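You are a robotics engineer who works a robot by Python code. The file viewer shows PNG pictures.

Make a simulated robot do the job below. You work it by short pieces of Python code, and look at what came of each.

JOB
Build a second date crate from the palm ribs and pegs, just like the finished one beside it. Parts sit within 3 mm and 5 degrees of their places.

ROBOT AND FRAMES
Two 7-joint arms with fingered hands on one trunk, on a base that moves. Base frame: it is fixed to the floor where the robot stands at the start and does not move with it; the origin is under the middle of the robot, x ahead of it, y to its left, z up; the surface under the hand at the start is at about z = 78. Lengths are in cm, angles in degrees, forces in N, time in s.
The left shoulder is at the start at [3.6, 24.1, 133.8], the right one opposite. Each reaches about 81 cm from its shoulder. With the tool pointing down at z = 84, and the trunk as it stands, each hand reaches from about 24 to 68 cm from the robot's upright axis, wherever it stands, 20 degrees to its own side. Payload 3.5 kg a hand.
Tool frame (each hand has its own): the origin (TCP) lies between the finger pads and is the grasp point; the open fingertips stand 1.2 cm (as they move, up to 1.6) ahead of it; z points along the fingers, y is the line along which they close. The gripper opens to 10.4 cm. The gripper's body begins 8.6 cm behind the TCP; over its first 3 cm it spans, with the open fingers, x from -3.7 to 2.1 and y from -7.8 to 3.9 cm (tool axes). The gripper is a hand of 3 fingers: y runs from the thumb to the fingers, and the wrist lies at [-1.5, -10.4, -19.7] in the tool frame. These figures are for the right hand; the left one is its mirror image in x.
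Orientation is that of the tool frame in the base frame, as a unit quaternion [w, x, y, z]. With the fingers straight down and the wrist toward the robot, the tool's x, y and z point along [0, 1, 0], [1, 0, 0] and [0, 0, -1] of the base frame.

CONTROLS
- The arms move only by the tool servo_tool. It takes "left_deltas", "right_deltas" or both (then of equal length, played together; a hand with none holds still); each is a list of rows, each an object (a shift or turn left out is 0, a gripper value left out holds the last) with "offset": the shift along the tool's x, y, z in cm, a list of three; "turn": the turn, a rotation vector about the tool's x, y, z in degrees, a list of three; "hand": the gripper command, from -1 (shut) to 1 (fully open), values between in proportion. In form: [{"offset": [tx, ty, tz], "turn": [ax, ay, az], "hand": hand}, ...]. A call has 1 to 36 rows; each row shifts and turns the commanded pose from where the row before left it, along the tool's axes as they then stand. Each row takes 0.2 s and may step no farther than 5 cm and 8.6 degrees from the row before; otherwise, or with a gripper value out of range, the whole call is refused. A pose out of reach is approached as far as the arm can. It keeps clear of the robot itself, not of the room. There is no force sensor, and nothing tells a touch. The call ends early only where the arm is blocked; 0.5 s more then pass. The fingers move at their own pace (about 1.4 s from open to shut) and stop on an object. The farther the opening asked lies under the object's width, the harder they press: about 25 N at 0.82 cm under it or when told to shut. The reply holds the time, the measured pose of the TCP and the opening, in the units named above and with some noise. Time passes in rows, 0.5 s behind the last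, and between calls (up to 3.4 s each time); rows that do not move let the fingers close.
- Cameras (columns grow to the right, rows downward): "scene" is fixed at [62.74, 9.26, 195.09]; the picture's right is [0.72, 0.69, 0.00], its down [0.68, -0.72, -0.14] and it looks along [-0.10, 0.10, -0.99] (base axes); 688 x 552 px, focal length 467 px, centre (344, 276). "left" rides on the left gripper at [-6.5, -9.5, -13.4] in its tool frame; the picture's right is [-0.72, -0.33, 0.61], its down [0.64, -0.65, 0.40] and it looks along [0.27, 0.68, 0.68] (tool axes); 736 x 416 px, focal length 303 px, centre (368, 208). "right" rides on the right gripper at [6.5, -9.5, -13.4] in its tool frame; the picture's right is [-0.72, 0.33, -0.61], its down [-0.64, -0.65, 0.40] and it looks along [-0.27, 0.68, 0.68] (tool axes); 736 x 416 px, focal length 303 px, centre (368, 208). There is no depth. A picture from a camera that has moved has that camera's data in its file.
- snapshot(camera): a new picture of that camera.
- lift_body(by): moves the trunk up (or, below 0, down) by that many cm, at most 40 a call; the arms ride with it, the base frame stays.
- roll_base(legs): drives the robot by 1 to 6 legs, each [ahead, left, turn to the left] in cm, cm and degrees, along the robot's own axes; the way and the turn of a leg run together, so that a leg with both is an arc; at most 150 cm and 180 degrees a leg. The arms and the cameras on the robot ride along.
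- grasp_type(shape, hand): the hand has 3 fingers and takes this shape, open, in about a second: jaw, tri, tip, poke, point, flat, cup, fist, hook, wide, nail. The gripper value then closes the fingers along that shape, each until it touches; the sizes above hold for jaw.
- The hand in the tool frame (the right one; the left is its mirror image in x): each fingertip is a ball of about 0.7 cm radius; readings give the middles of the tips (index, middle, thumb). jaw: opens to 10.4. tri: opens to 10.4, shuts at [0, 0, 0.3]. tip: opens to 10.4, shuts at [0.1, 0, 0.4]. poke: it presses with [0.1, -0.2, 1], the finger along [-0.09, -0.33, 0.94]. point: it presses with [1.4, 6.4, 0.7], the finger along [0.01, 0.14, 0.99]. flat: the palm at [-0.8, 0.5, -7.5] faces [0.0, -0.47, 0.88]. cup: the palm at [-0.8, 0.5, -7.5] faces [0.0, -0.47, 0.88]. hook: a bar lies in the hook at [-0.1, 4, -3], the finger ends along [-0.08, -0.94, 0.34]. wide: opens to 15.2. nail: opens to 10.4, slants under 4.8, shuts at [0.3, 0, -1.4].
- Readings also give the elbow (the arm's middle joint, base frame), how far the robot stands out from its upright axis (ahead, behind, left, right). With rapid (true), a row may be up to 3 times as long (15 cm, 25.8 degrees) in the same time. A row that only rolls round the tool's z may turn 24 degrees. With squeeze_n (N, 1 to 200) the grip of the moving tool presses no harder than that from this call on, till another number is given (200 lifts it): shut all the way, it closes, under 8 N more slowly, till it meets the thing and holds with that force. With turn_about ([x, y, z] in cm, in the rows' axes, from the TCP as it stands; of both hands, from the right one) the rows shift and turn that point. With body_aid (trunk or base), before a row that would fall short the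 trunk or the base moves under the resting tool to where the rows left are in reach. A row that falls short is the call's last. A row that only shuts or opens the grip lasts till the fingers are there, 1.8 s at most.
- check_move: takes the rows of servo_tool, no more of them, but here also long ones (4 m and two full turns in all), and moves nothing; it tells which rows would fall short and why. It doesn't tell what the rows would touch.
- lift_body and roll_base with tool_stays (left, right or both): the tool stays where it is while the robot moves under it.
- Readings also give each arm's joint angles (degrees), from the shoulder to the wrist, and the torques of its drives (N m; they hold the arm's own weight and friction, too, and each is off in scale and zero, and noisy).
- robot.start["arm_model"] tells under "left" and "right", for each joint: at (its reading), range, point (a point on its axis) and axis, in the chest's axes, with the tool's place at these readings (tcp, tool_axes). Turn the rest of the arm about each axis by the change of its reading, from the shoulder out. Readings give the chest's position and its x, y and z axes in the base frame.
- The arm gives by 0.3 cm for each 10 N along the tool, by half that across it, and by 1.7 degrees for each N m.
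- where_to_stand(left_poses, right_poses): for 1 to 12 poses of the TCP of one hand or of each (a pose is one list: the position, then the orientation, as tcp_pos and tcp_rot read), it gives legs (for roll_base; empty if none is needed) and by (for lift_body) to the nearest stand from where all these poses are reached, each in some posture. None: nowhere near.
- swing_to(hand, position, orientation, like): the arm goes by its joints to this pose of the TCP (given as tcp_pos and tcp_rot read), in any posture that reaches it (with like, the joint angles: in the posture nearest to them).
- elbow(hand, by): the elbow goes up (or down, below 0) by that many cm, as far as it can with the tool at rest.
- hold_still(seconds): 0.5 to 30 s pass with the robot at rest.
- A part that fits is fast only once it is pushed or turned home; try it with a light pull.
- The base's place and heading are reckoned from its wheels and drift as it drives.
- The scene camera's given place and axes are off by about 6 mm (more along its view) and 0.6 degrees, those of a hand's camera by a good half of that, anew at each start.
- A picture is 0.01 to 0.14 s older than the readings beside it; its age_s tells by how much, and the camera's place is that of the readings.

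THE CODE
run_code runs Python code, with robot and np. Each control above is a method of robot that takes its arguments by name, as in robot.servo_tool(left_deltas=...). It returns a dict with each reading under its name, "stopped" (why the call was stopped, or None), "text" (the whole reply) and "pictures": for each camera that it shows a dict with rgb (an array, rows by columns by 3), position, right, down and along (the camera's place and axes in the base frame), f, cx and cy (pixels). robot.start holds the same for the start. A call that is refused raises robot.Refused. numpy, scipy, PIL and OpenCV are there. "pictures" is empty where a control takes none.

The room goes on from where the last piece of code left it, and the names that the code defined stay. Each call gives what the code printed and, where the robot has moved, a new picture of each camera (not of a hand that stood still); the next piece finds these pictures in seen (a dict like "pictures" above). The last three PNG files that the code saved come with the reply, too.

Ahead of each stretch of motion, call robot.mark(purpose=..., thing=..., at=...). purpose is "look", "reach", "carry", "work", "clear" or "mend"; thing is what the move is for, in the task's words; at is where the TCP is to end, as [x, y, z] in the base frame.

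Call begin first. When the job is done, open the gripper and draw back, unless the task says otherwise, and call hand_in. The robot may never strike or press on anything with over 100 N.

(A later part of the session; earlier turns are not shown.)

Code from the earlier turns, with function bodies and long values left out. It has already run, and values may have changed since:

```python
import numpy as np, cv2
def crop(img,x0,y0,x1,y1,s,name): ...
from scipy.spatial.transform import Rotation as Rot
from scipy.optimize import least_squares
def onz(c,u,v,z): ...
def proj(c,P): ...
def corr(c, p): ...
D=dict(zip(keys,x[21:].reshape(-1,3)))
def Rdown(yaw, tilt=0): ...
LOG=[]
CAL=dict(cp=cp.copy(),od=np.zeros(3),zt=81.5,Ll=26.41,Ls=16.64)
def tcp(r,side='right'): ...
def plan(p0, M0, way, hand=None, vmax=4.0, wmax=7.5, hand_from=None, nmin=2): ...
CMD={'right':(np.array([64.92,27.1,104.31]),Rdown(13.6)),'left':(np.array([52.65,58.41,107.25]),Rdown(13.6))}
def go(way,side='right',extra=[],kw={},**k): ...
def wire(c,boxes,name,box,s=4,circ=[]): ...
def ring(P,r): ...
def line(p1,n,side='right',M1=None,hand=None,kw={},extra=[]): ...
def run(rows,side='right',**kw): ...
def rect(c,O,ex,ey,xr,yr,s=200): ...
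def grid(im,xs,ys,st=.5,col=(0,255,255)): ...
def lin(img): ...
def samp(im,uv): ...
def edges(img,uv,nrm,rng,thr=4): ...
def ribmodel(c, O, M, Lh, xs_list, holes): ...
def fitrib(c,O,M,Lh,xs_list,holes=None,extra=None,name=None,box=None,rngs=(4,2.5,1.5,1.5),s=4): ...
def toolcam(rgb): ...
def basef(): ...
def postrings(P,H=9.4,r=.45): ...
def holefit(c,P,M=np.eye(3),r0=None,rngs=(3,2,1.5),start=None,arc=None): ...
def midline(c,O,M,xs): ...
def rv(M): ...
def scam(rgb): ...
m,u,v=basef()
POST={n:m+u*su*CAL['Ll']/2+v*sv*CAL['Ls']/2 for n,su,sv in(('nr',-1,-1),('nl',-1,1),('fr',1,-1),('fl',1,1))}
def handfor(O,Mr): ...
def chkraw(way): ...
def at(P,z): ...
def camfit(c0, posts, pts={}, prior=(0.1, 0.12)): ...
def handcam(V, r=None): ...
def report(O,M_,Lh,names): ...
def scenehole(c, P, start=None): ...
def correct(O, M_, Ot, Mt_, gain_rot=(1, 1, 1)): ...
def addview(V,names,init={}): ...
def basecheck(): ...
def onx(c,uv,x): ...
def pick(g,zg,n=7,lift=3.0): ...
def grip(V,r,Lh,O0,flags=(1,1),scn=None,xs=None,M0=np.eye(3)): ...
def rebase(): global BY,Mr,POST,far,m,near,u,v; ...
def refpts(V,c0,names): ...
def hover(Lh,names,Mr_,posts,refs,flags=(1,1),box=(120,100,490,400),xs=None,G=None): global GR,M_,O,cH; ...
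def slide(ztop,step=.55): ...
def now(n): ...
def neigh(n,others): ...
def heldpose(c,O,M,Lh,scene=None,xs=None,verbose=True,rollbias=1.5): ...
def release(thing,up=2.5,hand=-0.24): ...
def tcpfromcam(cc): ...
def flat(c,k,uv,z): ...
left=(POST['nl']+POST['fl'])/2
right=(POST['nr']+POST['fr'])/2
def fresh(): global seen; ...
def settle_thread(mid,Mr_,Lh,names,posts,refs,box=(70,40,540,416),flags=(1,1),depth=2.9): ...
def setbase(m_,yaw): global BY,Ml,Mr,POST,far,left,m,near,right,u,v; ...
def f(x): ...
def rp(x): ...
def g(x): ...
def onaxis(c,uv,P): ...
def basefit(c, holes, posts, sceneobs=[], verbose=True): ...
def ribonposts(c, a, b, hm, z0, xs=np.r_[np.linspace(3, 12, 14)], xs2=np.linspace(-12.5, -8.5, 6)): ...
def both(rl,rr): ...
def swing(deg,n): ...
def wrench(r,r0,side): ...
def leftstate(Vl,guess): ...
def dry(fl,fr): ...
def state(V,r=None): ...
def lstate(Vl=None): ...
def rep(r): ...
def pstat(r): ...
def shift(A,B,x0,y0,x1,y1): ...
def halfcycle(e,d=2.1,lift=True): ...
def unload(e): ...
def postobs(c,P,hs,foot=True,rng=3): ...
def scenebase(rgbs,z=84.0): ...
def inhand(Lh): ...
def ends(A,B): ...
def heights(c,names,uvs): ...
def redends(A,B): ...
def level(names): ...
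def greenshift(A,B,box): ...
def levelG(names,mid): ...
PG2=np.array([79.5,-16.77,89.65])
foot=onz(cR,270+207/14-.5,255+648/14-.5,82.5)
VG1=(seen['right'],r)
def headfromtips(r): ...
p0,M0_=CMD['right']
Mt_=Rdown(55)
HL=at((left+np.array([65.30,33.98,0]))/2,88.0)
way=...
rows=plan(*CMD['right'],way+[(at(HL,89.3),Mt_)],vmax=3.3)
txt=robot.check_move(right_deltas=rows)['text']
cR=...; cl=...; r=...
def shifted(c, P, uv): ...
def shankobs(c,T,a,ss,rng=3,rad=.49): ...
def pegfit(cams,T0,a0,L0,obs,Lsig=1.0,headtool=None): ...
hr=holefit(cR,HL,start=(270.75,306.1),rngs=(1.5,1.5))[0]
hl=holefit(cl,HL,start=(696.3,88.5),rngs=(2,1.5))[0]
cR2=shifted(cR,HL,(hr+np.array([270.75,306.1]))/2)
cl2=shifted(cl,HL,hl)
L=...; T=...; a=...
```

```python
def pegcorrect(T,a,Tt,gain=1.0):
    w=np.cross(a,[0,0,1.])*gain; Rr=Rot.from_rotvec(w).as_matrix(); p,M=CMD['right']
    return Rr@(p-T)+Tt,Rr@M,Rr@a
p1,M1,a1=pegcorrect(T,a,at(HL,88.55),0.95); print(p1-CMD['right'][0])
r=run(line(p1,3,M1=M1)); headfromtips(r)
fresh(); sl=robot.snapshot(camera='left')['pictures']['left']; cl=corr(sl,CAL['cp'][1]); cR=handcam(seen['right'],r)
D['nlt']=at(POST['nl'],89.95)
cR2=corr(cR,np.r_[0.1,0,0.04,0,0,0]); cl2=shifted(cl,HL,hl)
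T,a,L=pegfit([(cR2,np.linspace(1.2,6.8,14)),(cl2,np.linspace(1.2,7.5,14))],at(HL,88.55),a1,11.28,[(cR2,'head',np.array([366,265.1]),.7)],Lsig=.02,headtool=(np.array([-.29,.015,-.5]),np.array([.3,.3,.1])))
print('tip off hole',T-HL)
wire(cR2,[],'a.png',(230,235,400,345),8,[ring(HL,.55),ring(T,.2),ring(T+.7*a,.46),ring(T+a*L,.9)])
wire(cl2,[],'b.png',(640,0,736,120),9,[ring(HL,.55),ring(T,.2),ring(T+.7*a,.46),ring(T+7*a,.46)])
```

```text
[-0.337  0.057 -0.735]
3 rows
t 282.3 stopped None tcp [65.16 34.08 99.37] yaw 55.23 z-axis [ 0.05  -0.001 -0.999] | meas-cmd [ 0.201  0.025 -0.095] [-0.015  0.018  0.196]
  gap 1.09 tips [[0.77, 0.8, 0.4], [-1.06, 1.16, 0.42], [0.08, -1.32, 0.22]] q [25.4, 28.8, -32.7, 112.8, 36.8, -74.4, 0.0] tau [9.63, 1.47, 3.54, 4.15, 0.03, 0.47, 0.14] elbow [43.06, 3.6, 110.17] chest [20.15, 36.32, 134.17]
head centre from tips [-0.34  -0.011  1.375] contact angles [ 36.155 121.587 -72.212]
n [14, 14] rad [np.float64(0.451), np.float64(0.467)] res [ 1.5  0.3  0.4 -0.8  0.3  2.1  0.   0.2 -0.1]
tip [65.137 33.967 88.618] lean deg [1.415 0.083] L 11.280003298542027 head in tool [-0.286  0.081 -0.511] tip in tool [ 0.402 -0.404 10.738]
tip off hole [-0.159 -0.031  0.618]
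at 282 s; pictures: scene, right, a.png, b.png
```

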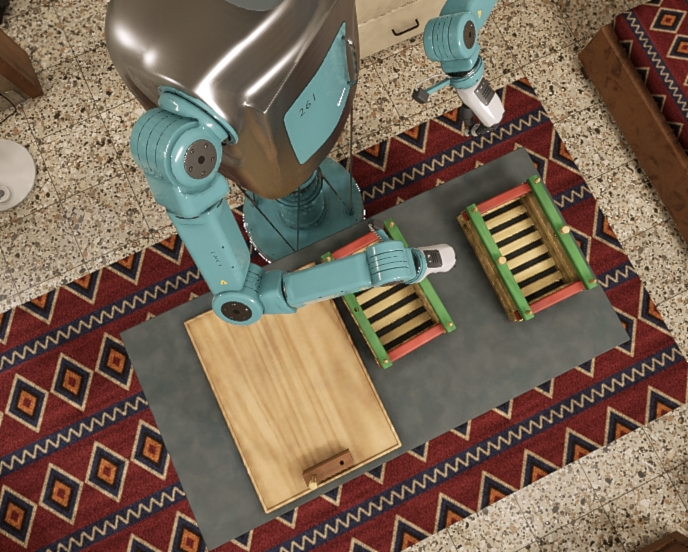

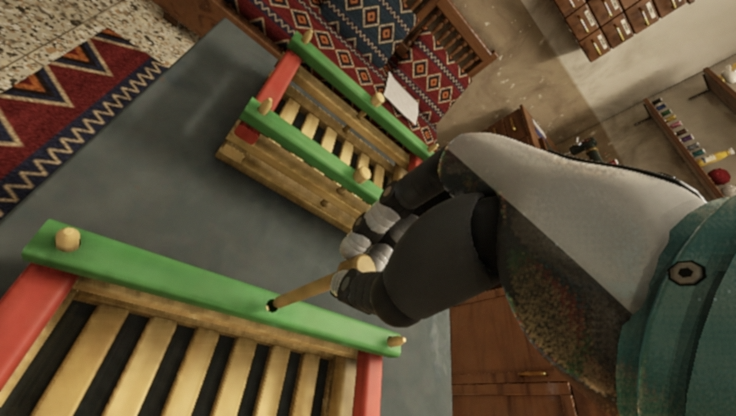

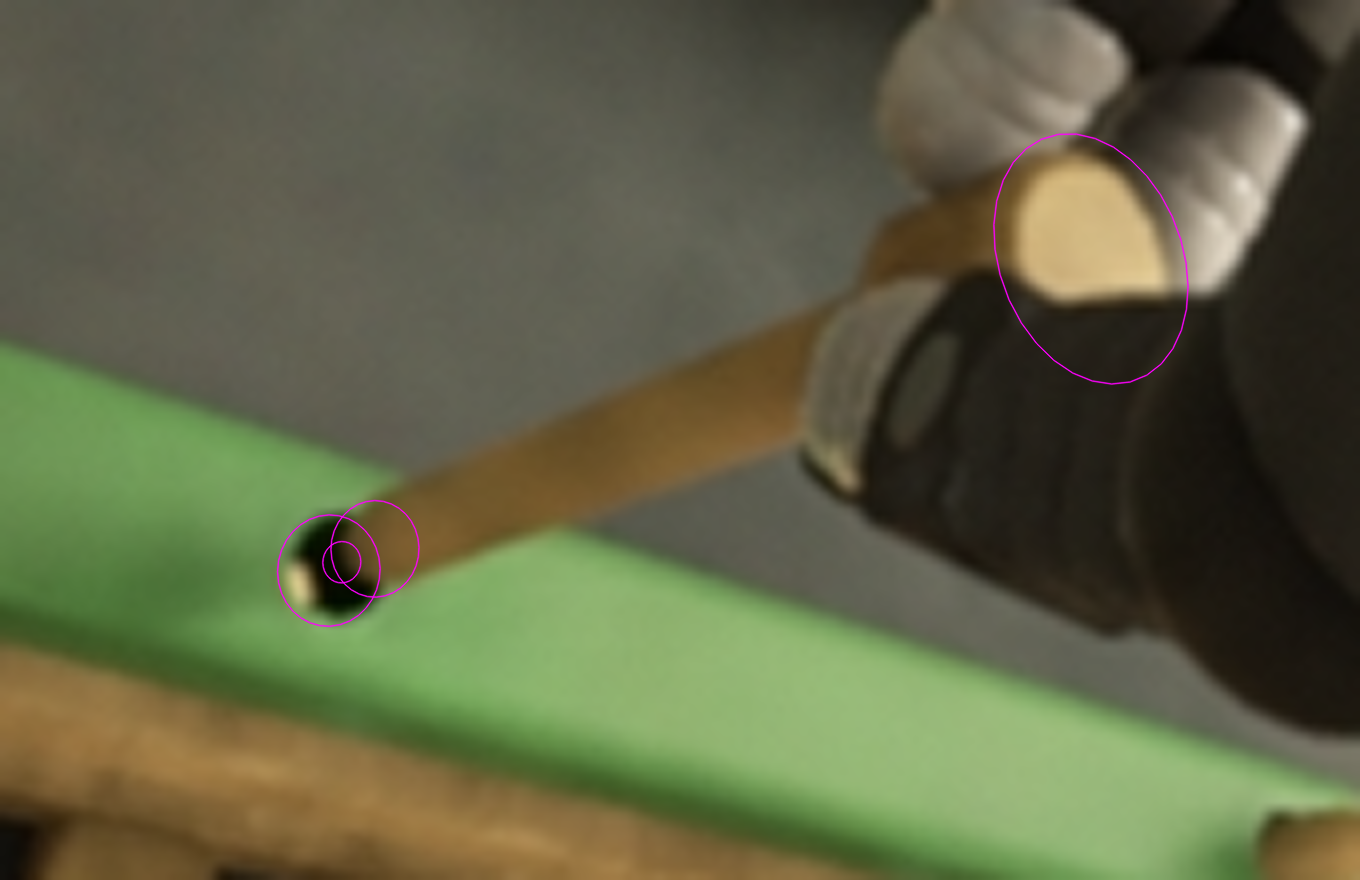

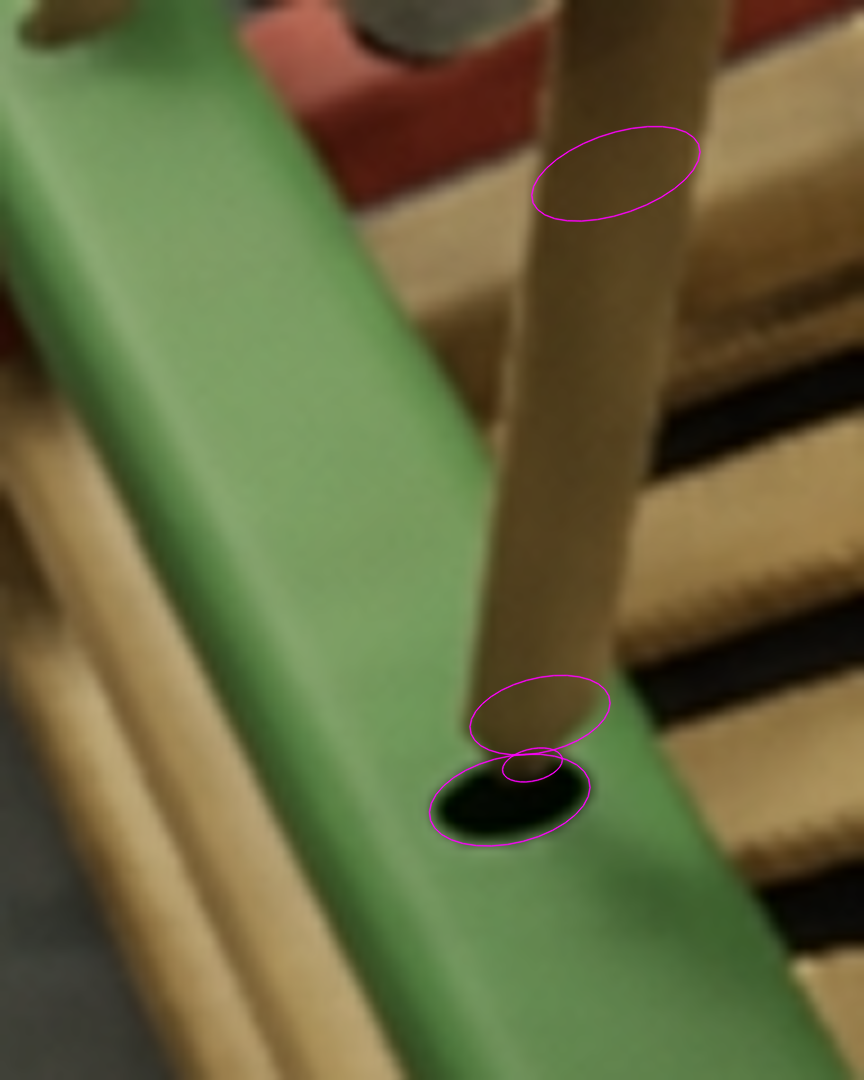

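```python
rbefore=LOG[-1]; Abefore=seen['right']['rgb'].copy()
pp,MM=tcp(LOG[-1]); Tt=pp+MM@np.array([0.275,-0.338,10.756]); Hh=pp+MM@np.array([-0.287,0.015,-0.512]); print(Tt-HL,Hh-HL)
p0,M0_=CMD['right']
Rr=Rot.from_rotvec([0,np.radians(-0.7),0]).as_matrix()
p1=Rr@(p0-Tt)+Tt+np.array([0.06,0.0,0]); M1=Rr@M0_
r=run(line(p1-[0,0,0.3],1,M1=M1)+line(p1-[0,0,1.5],3)+line(p1-[0,0,4.2],4)+line(p1-[0,0,5.8],4))
print('F',wrench(r,rbefore,'right')[0]); headfromtips(r)
fresh(); sl=robot.snapshot(camera='left')['pictures']['left']
crop(np.hstack([Abefore[225:345,240:410],seen['right']['rgb'][225:345,240:410]]),0,0,340,120,4,'/tmp/a.png')
crop(sl['rgb'],620,0,736,160,6,'/tmp/b.png')
```

```text
[-0.016 -0.049  0.607] [ 0.083 -0.069 11.894]
12 rows
t 285.1 stopped None tcp [65.11 34.09 93.57] yaw 55.25 z-axis [ 0.063 -0.001 -0.998] | meas-cmd [ 0.224  0.035 -0.09 ] [-0.004 -0.006  0.196]
  gap 1.1 tips [[0.6, 0.95, 0.38], [-1.19, 1.07, 0.38], [0.19, -1.37, 0.24]] q [20.9, 28.0, -34.9, 105.9, 33.3, -64.3, -3.4] tau [8.47, 1.44, 3.61, 4.21, 0.04, 0.6, 0.07] elbow [41.26, 3.39, 108.86] chest [20.15, 36.31, 134.17]
F [-0.526 -0.697  0.895]
head centre from tips [-0.368 -0.075  1.41 ] contact angles [ 46.651 125.678 -66.695]
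at 285 s; pictures: scene, right, a.png, b.png
```

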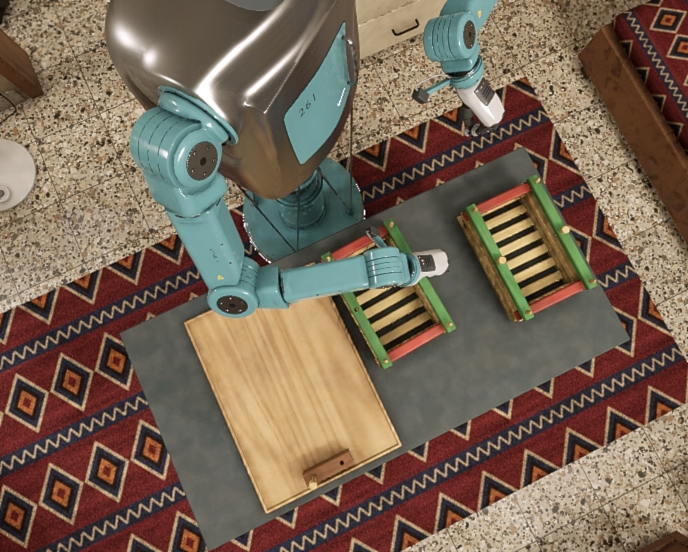

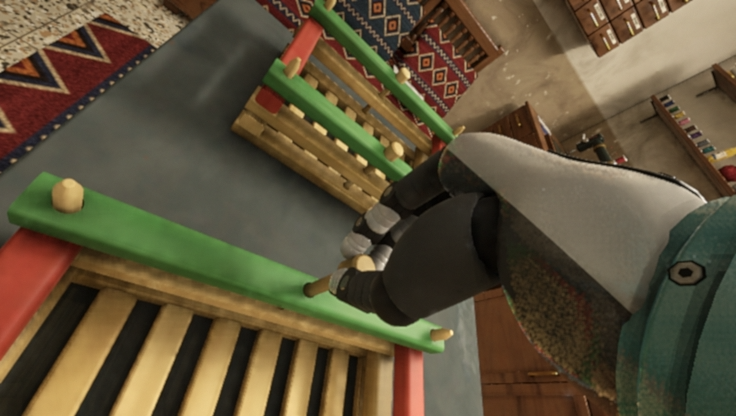

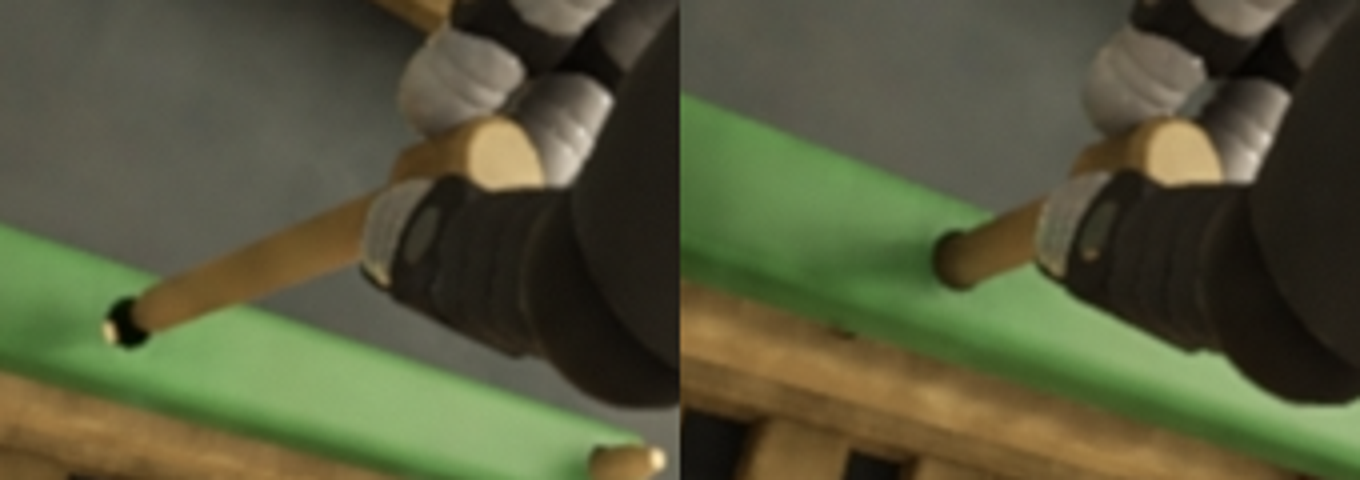

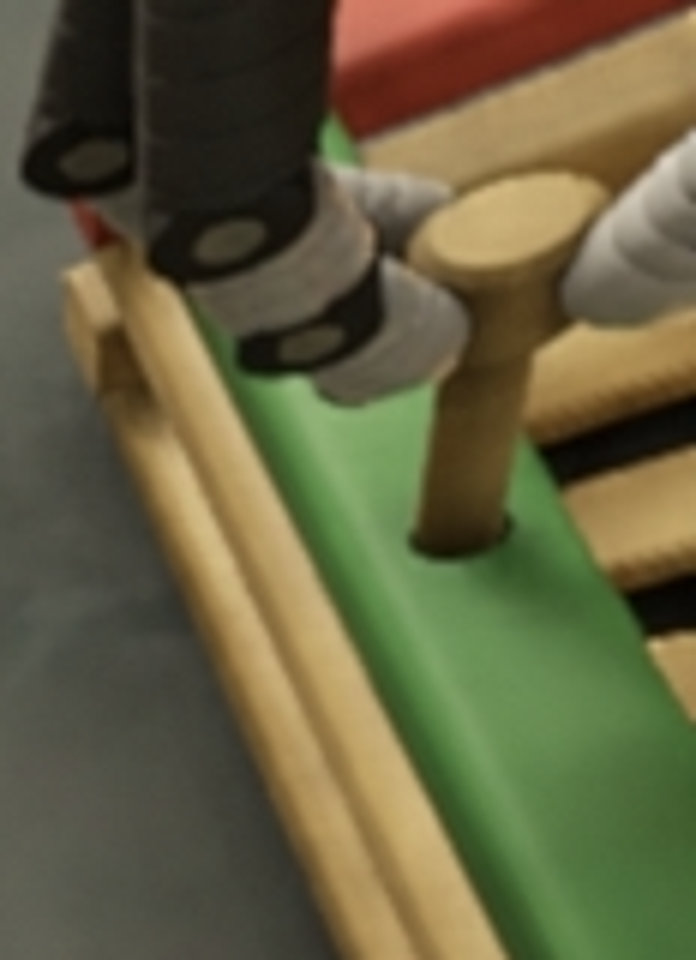

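```python
p0,M0_=CMD['right']
r=run(line(p0-[0,0,2.4],4)+line(p0-[0,0,4.5],6))
print('F',wrench(r,rbefore,'right')[0]); headfromtips(r)
fresh(); sl=robot.snapshot(camera='left')['pictures']['left']
crop(np.hstack([Abefore[225:345,240:410],seen['right']['rgb'][225:345,240:410]]),0,0,340,120,4,'/tmp/a.png')
wire(shifted(corr(sl,CAL['cp'][1]),HL,hl),[],'b.png',(640,20,736,130),9,[ring(HL,.9),ring(at(HL,89.5),.9)])
```

```text
10 rows
t 287.5 stopped None tcp [65.06 34.21 89.19] yaw 55.25 z-axis [ 0.063  0.001 -0.998] | meas-cmd [0.174 0.155 0.03 ] [ 0.105 -0.04   0.2  ]
  gap 1.19 tips [[0.75, 0.76, 0.3], [-1.08, 1.17, 0.28], [0.1, -1.24, 0.19]] q [18.8, 26.5, -36.4, 99.0, 31.9, -56.9, -6.2] tau [7.43, 1.35, 2.8, 4.26, 0.06, 0.39, 0.08] elbow [40.04, 4.44, 108.0] chest [20.11, 36.3, 134.17]
F [ 0.24  -0.748  2.021]
head centre from tips [-0.377  0.021  1.348] contact angles [ 33.28  121.464 -69.288]
at 288 s; pictures: scene, right, a.png, b.png
```

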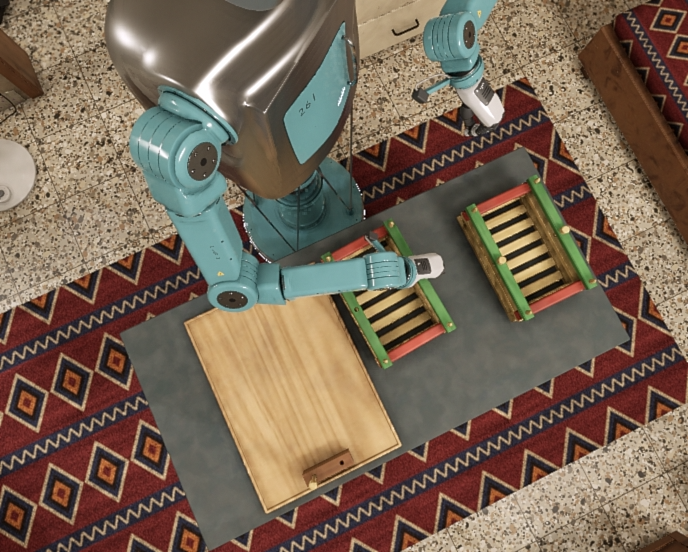

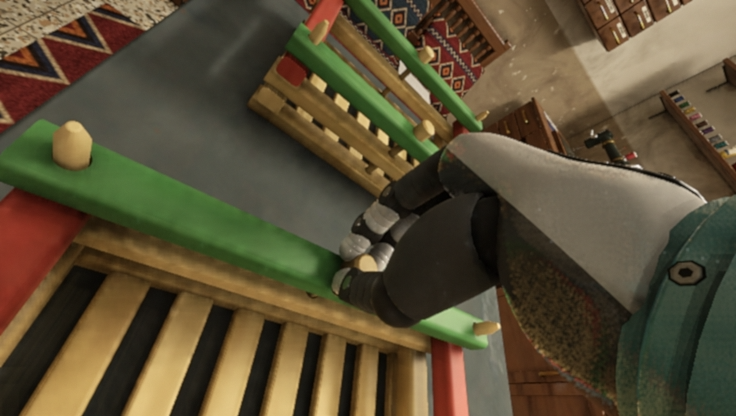

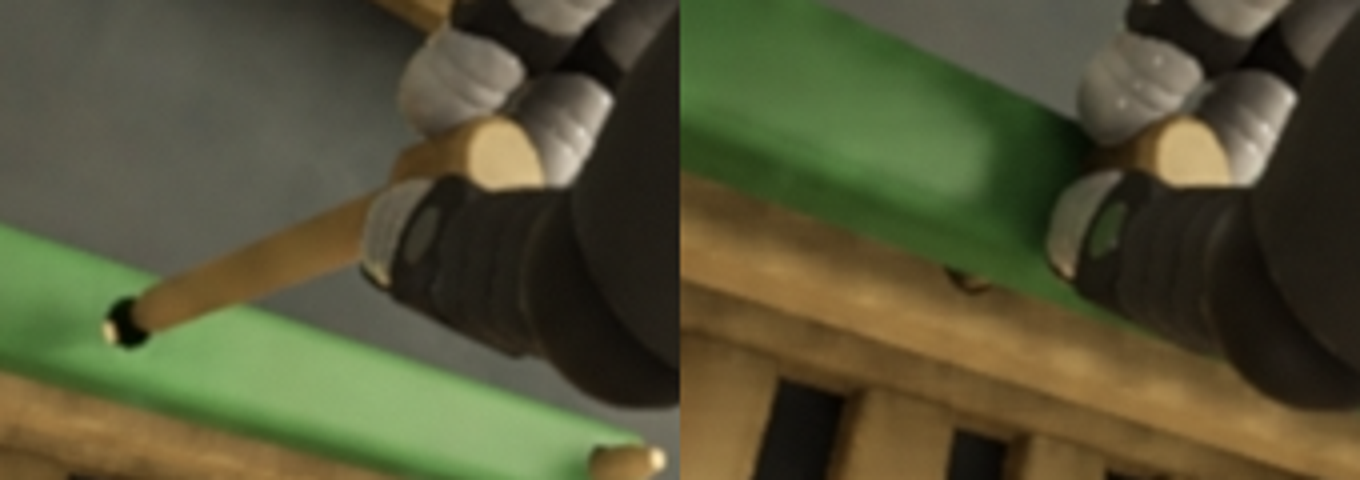

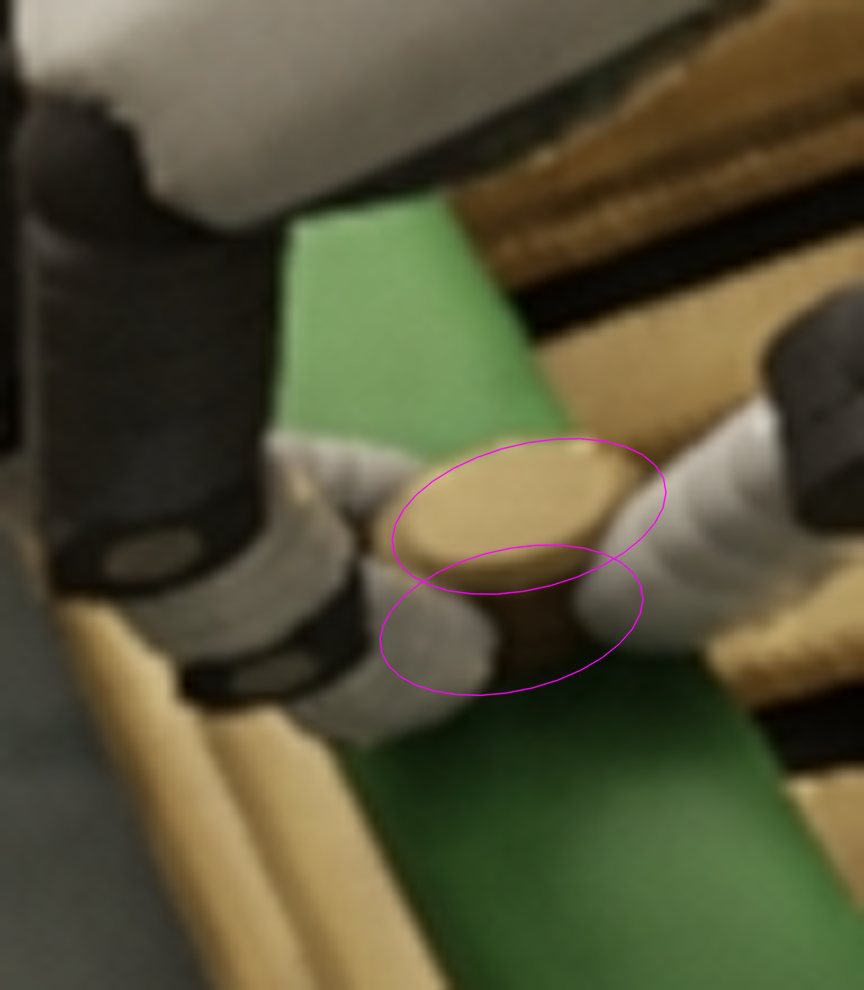

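```python
p0,M0_=CMD['right']
robot.mark(purpose="work",thing="first peg, pressed home",at=[float(a) for a in p0-[0,0,0.25]])
r=run(line(p0-[0,0,0.25],1)); print('F',wrench(r,rbefore,'right')[0])
cV=handcam(*VG1); print(proj(cV,PG2))
crop(VG1[0]['rgb'],350,305,460,375,10,'/tmp/a.png')
release("first peg",hand=-0.45)
P2=PG2+np.array([0.08,0.05,0])
Mq=Rdown(-20); p=CMD['right'][0]
way=[(p+[1.5,-3.5,2.3],Rdown(50)),(np.array([72,10,95.]),Rdown(15)),(at(P2,94.0)+[-1,3,0],Rdown(-16)),(at(P2,92.8),Mq)]
robot.mark(purpose="reach",thing="second peg",at=[float(a) for a in at(P2,89.35)])
r=go(way,vmax=3.4,hand=-0.1,hand_from=-0.45)
fresh(); cR=handcam(seen['right'],r)
wire(cR,[],'a.png',(270,255,360,325),14,[ring(P2,.9),ring(at(P2,88.15),.9),ring(at(P2,82.5),.55)])
sl=robot.snapshot(camera='left')['pictures']['left']
wire(shifted(corr(sl,CAL['cp'][1]),HL,hl),[],'b.png',(660,50,736,110),12,[ring(HL,.9),ring(at(HL,89.5),.9)])
```

```text
1 rows
t 287.9 stopped None tcp [65.06 34.23 89.18] yaw 55.25 z-axis [ 0.063  0.001 -0.998] | meas-cmd [0.174 0.175 0.27 ] [ 0.105 -0.04   0.2  ]
  gap 1.16 tips [[0.75, 0.76, 0.3], [-1.08, 1.17, 0.28], [0.1, -1.24, 0.19]] q [18.8, 26.5, -36.4, 98.9, 31.9, -56.9, -6.2] tau [6.95, 1.37, 2.07, 2.81, -0.05, 0.4, 0.02] elbow [40.04, 4.44, 108.0] chest [20.02, 36.42, 134.24]
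F [-1.972 -2.763  7.138]
[436.402 341.727]
5 rows
t 290.1 stopped None tcp [65.19 34.11 91.55] yaw 55.25 z-axis [ 0.063  0.001 -0.998] | meas-cmd [0.304 0.055 0.14 ] [ 0.105 -0.04   0.2  ]
  gap 2.86 tips [[0.67, 2.1, 0.36], [-1.09, 2.13, 0.4], [0.01, -2.19, 0.27]] q [19.7, 27.4, -35.7, 102.8, 32.4, -60.7, -4.6] tau [8.91, 1.22, 3.32, 4.91, 0.16, 0.44, 0.12] elbow [40.63, 3.9, 108.29] chest [20.09, 36.46, 134.09]
18 rows
t 294.1 stopped None tcp [ 79.9  -16.54  92.74] yaw -19.95 z-axis [ 0.001  0.006 -1.   ] | meas-cmd [ 0.32  0.18 -0.06] [ 0.319 -0.056  0.05 ]
  gap 4.58 tips [[0.6, 3.03, 0.41], [-1.06, 3.04, 0.38], [-0.03, -3.06, 0.33]] q [25.8, 48.2, -0.2, 51.7, 38.9, -49.0, 8.1] tau [8.49, 10.62, 3.51, 4.4, -0.04, 0.65, 0.13] elbow [42.88, -5.99, 116.68] chest [20.11, 36.4, 134.14]
at 294 s; pictures: scene, right, a.png, a.png, b.png
```

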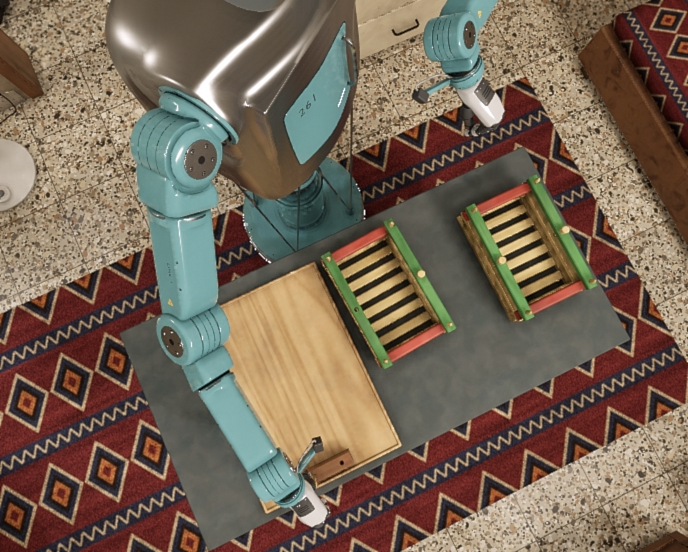

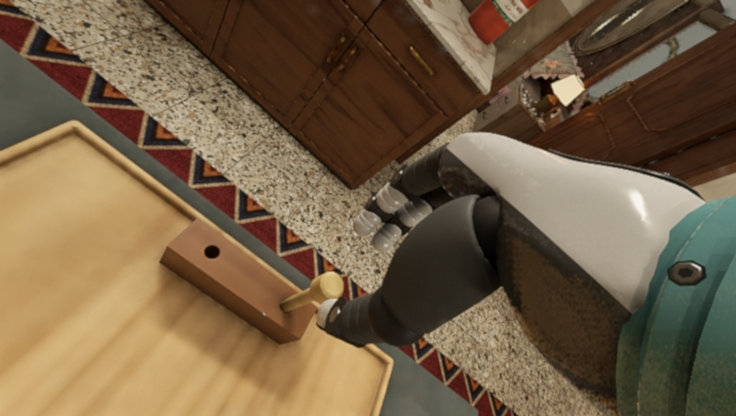

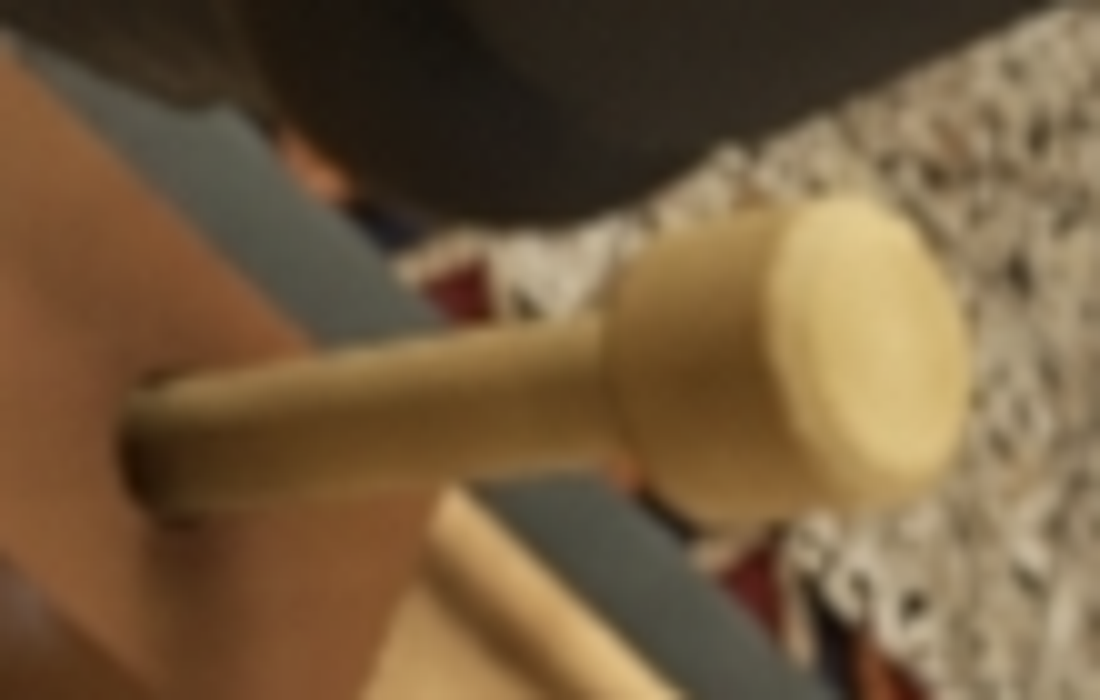

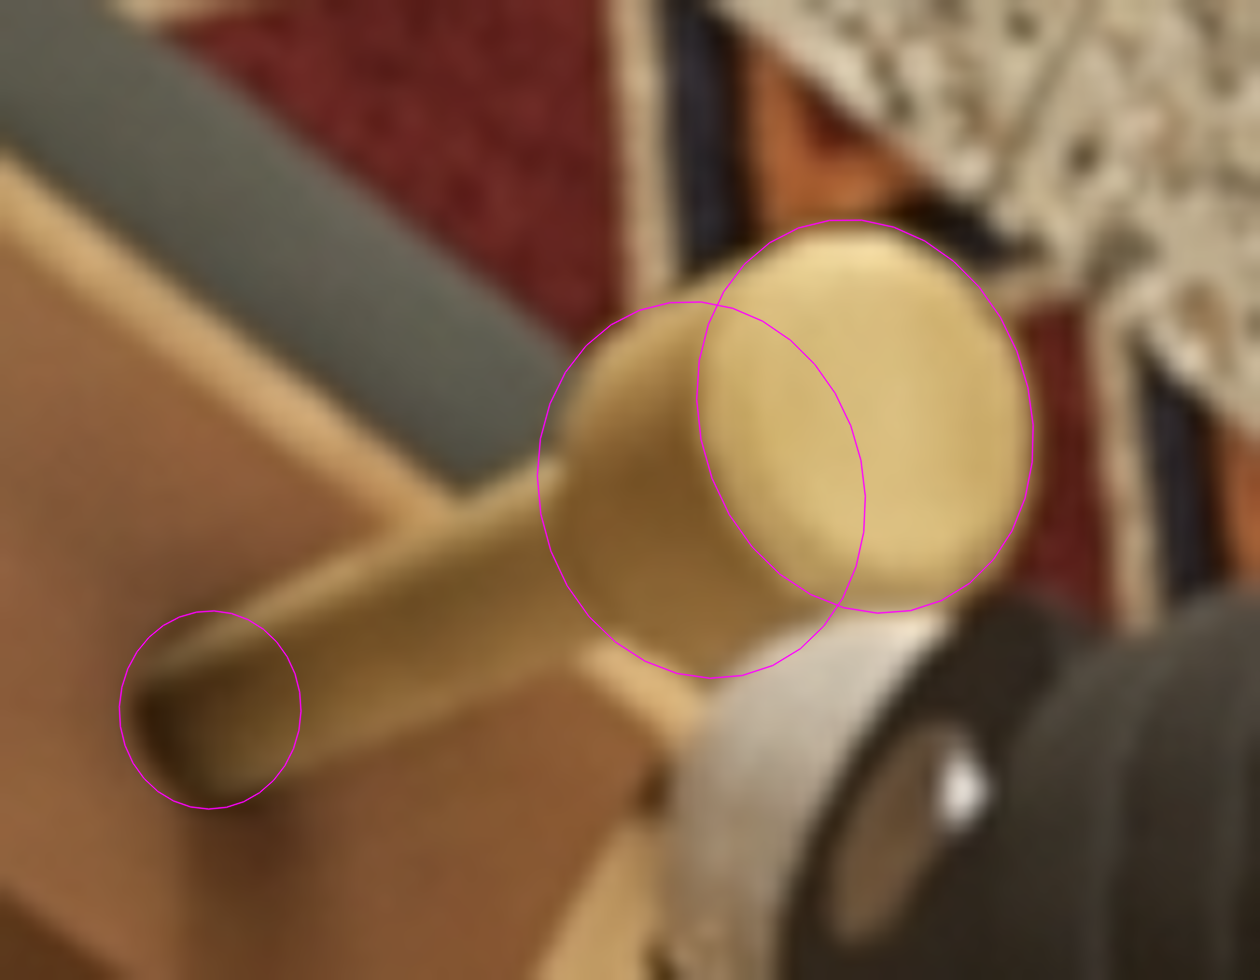

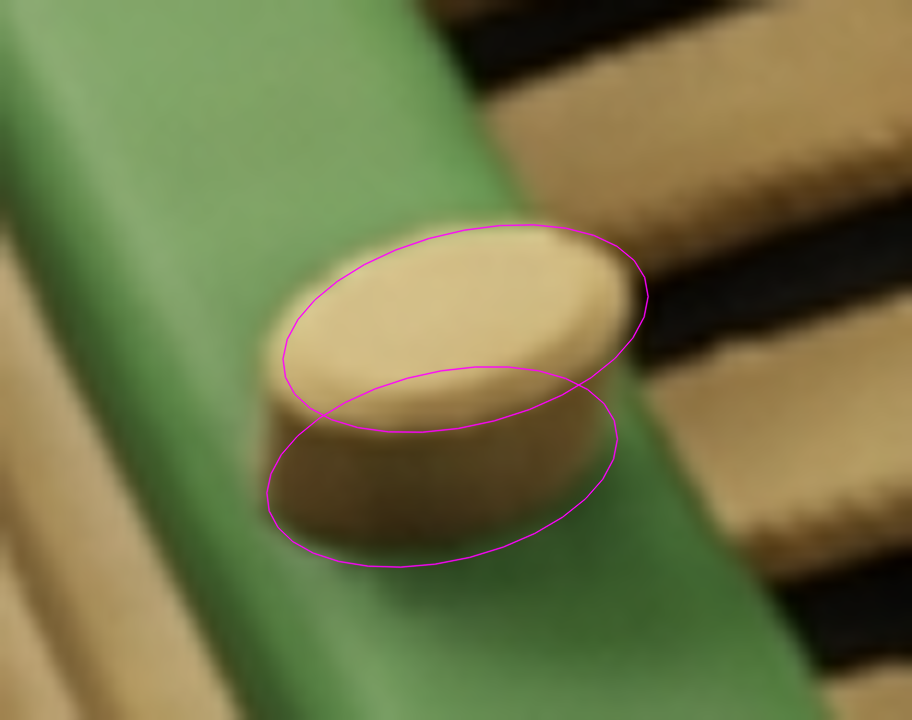

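```python
P2=onz(cR,270+866/14-.5,255+414/14-.5,89.67); print(P2)
ex,ey=Mq[:,0],Mq[:,1]; tgt=at(P2,89.37)+0.14*ex+0.04*ey
b=np.array([0.34,0.13,-0.03])
r=run(line(at(tgt,91.3)-b,3,hand=-0.4)+line(tgt-b,5,hand=-0.4))
fresh(); cR=handcam(seen['right'],r)
wire(cR,[],'a.png',(280,215,420,325),9,[ring(P2,.9),ring(at(P2,88.2),.9),ring(at(P2,82.5),.5)])
pp,MM=tcp(r); print('head in tool',MM.T@(P2-pp))
```

```text
[ 79.561 -16.692  89.67 ]
8 rows
t 296.0 stopped None tcp [ 79.61 -16.62  89.13] yaw -20.2 z-axis [ 0.003  0.002 -1.   ] | meas-cmd [ 0.304  0.084 -0.27 ] [ 0.131 -0.188 -0.204]
  gap 3.21 tips [[0.68, 2.26, 0.38], [-1.08, 2.29, 0.44], [0.06, -2.34, 0.32]] q [27.9, 45.3, -1.2, 43.5, 39.2, -42.8, 4.0] tau [9.2, 10.33, 2.72, 4.08, 0.02, 0.61, 0.07] elbow [43.84, -4.74, 116.24] chest [20.1, 36.39, 134.14]
head in tool [-0.083 -0.02  -0.54 ]
at 296 s; pictures: scene, right, a.png
```

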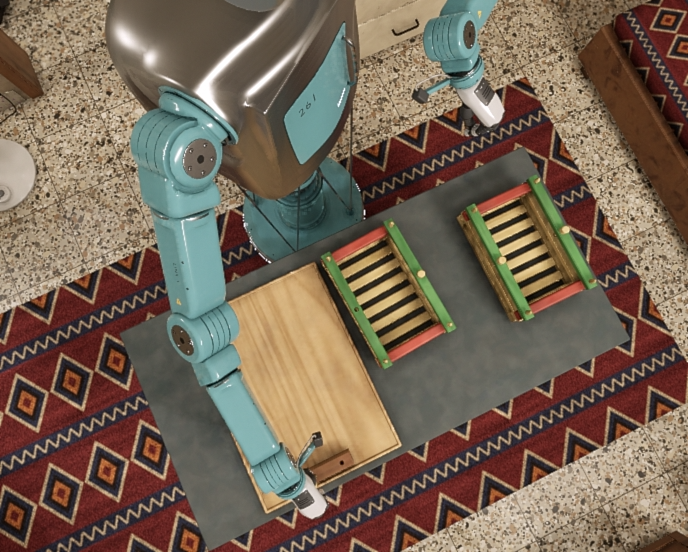

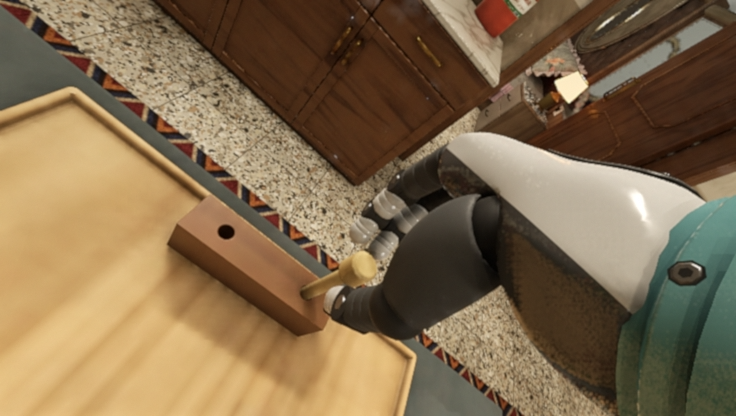

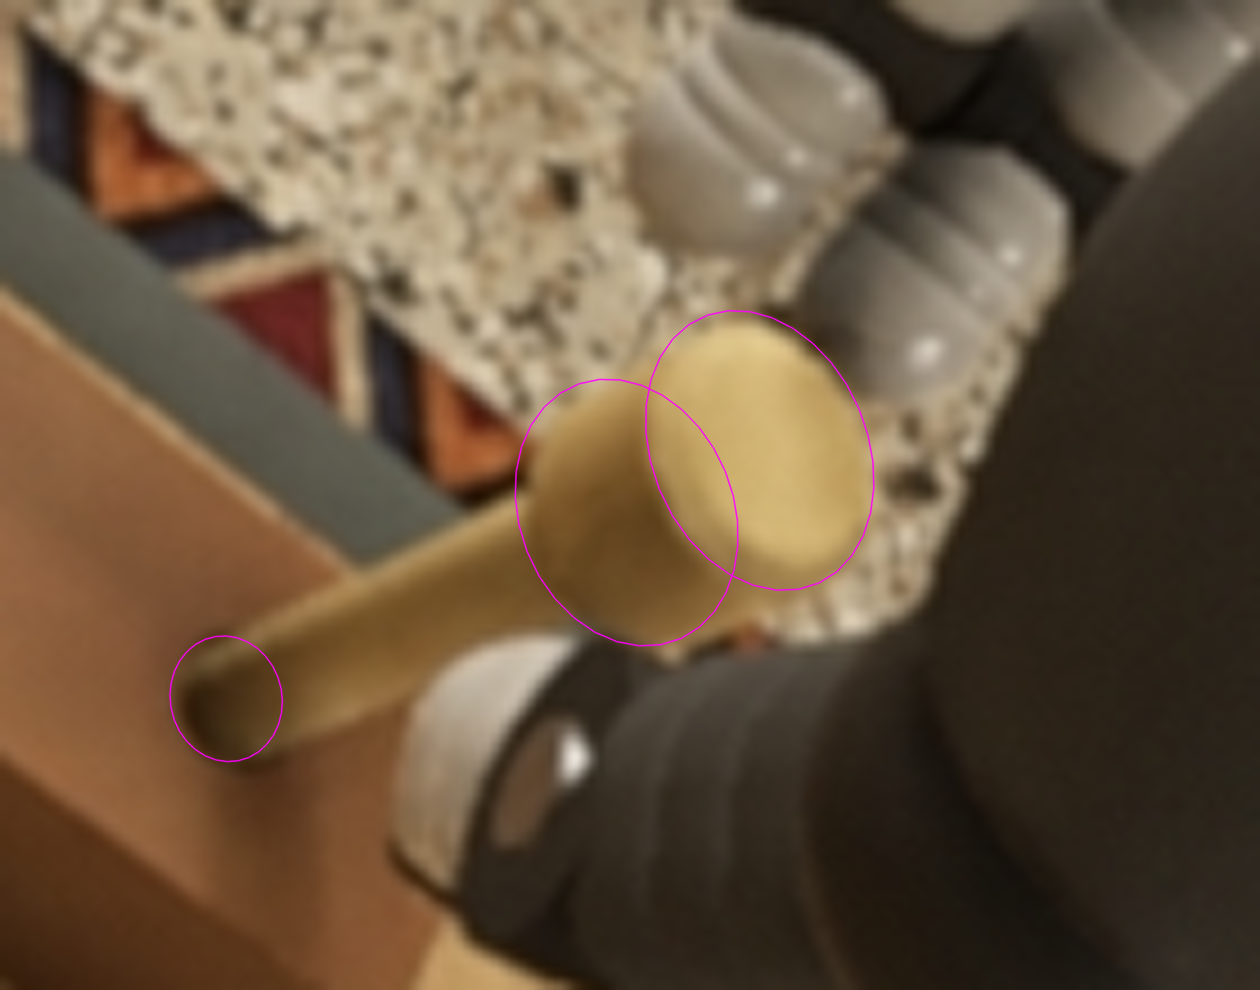

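```python
p0,M0_=CMD['right']
r=run(line(p0+[0,0,0.17],1,hand=-0.62)+[dict(hand=-0.865)])
hc=headfromtips(r); VG2=(robot.snapshot(camera='right')['pictures']['right'],r)
if -0.5<hc[0]<0.15 and r['right_finger_gap']>1.0:
    robot.mark(purpose="carry",thing="second peg into the right middle holes",at=[float(a) for a in at(right,89.3)])
    p0,M0_=CMD['right']
    r=run(line(p0+[0,0,0.8],2)+line(p0+[0,0,5.6],6)); headfromtips(r)
fresh(); cR=handcam(seen['right'],r)
wire(cR,[],'a.png',(240,235,400,345),8,[ring(at(P2,82.5),.55)])
```

```text
2 rows
t 297.5 stopped None tcp [ 79.8  -16.45  89.4 ] yaw -19.95 z-axis [ 0.003 -0.    -1.   ] | meas-cmd [ 0.494  0.254 -0.17 ] [-0.028 -0.16   0.05 ]
  gap 1.08 tips [[0.63, 0.32, 0.0], [-1.21, 1.35, 0.45], [0.27, -0.78, 0.16]] q [27.6, 45.5, -1.2, 44.2, 39.0, -43.1, 4.4] tau [8.36, 10.87, 3.05, 4.23, -0.15, 0.43, 0.08] elbow [43.99, -4.77, 115.78] chest [20.12, 36.42, 134.14]
head centre from tips [-0.679  0.14   1.322] contact angles [  7.846 113.675 -44.09 ]
at 298 s; pictures: scene, right, a.png
```

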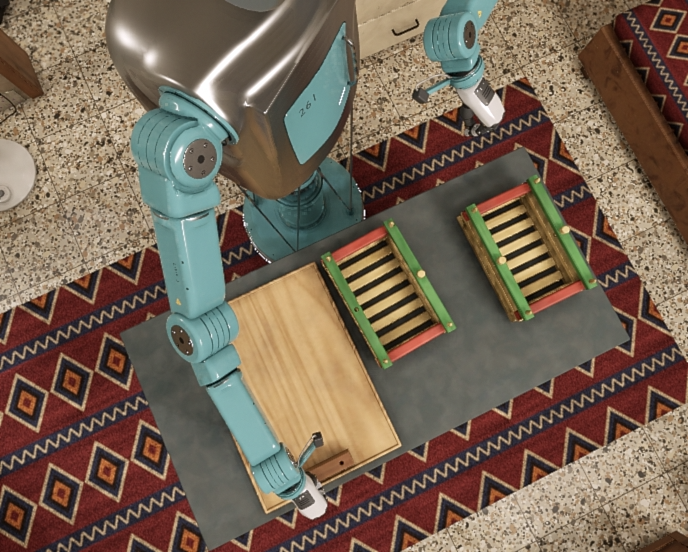

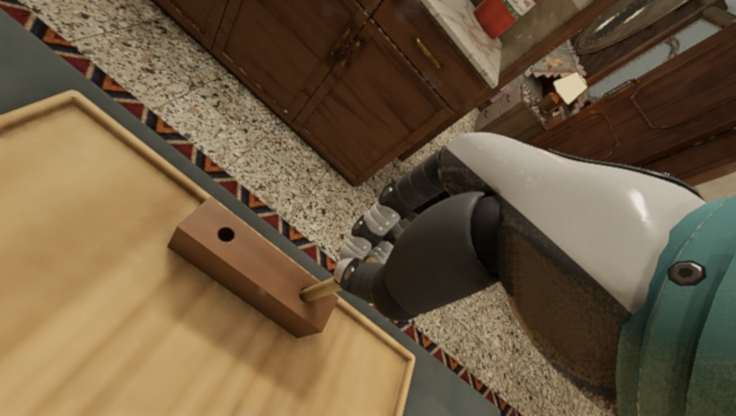

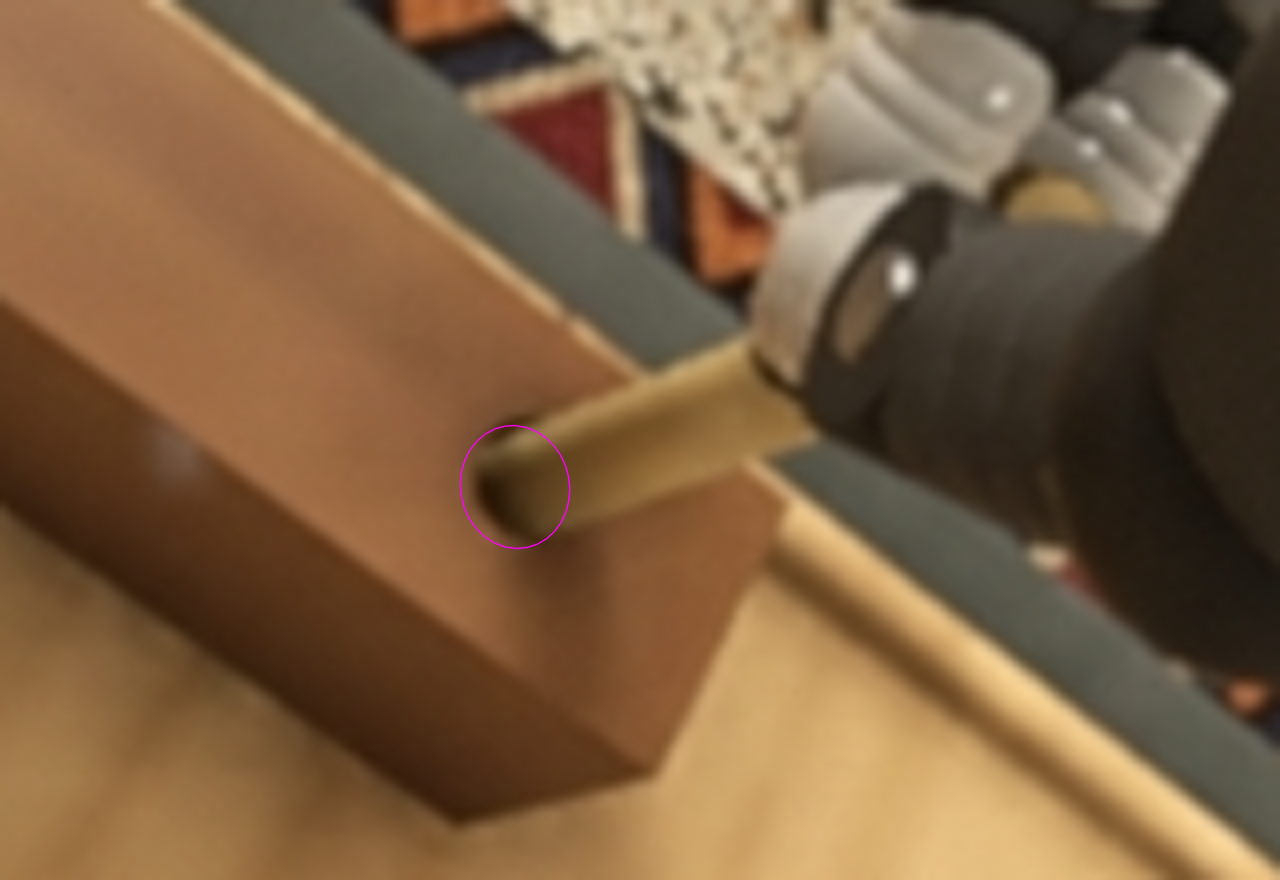

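```python
robot.mark(purpose="mend",thing="second peg",at=[79.49,-16.88,89.37])
p0,M0_=CMD['right']; ex=M0_[:,0]; ey=M0_[:,1]
r=run(line(p0,1,hand=-0.52)+line(p0-0.36*ex,2,hand=-0.52))
fresh(); cR=handcam(seen['right'],r); pp,MM=tcp(r); print('foot in tool',MM.T@(at(P2,82.5)-pp))
wire(cR,[],'a.png',(280,215,420,325),9,[ring(pp+MM@np.array([-.15,0,-.3]),.9),ring(at(P2,82.5),.5)])
```

```text
3 rows
t 299.3 stopped None tcp [ 79.51 -16.83  89.42] yaw -20.11 z-axis [ 0.004  0.001 -1.   ] | meas-cmd [ 0.327  0.213 -0.15 ] [ 0.038 -0.253 -0.11 ]
  gap 2.48 tips [[0.64, 2.04, 0.4], [-1.07, 1.97, 0.34], [0.03, -2.13, 0.33]] q [27.7, 45.7, -1.0, 43.8, 39.6, -43.0, 3.6] tau [8.94, 10.86, 2.56, 4.05, 0.02, 0.51, 0.11] elbow [43.69, -4.64, 116.09] chest [20.1, 36.4, 134.14]
foot in tool [ 0.132 -0.027  6.92 ]
at 299 s; pictures: scene, right, a.png
```

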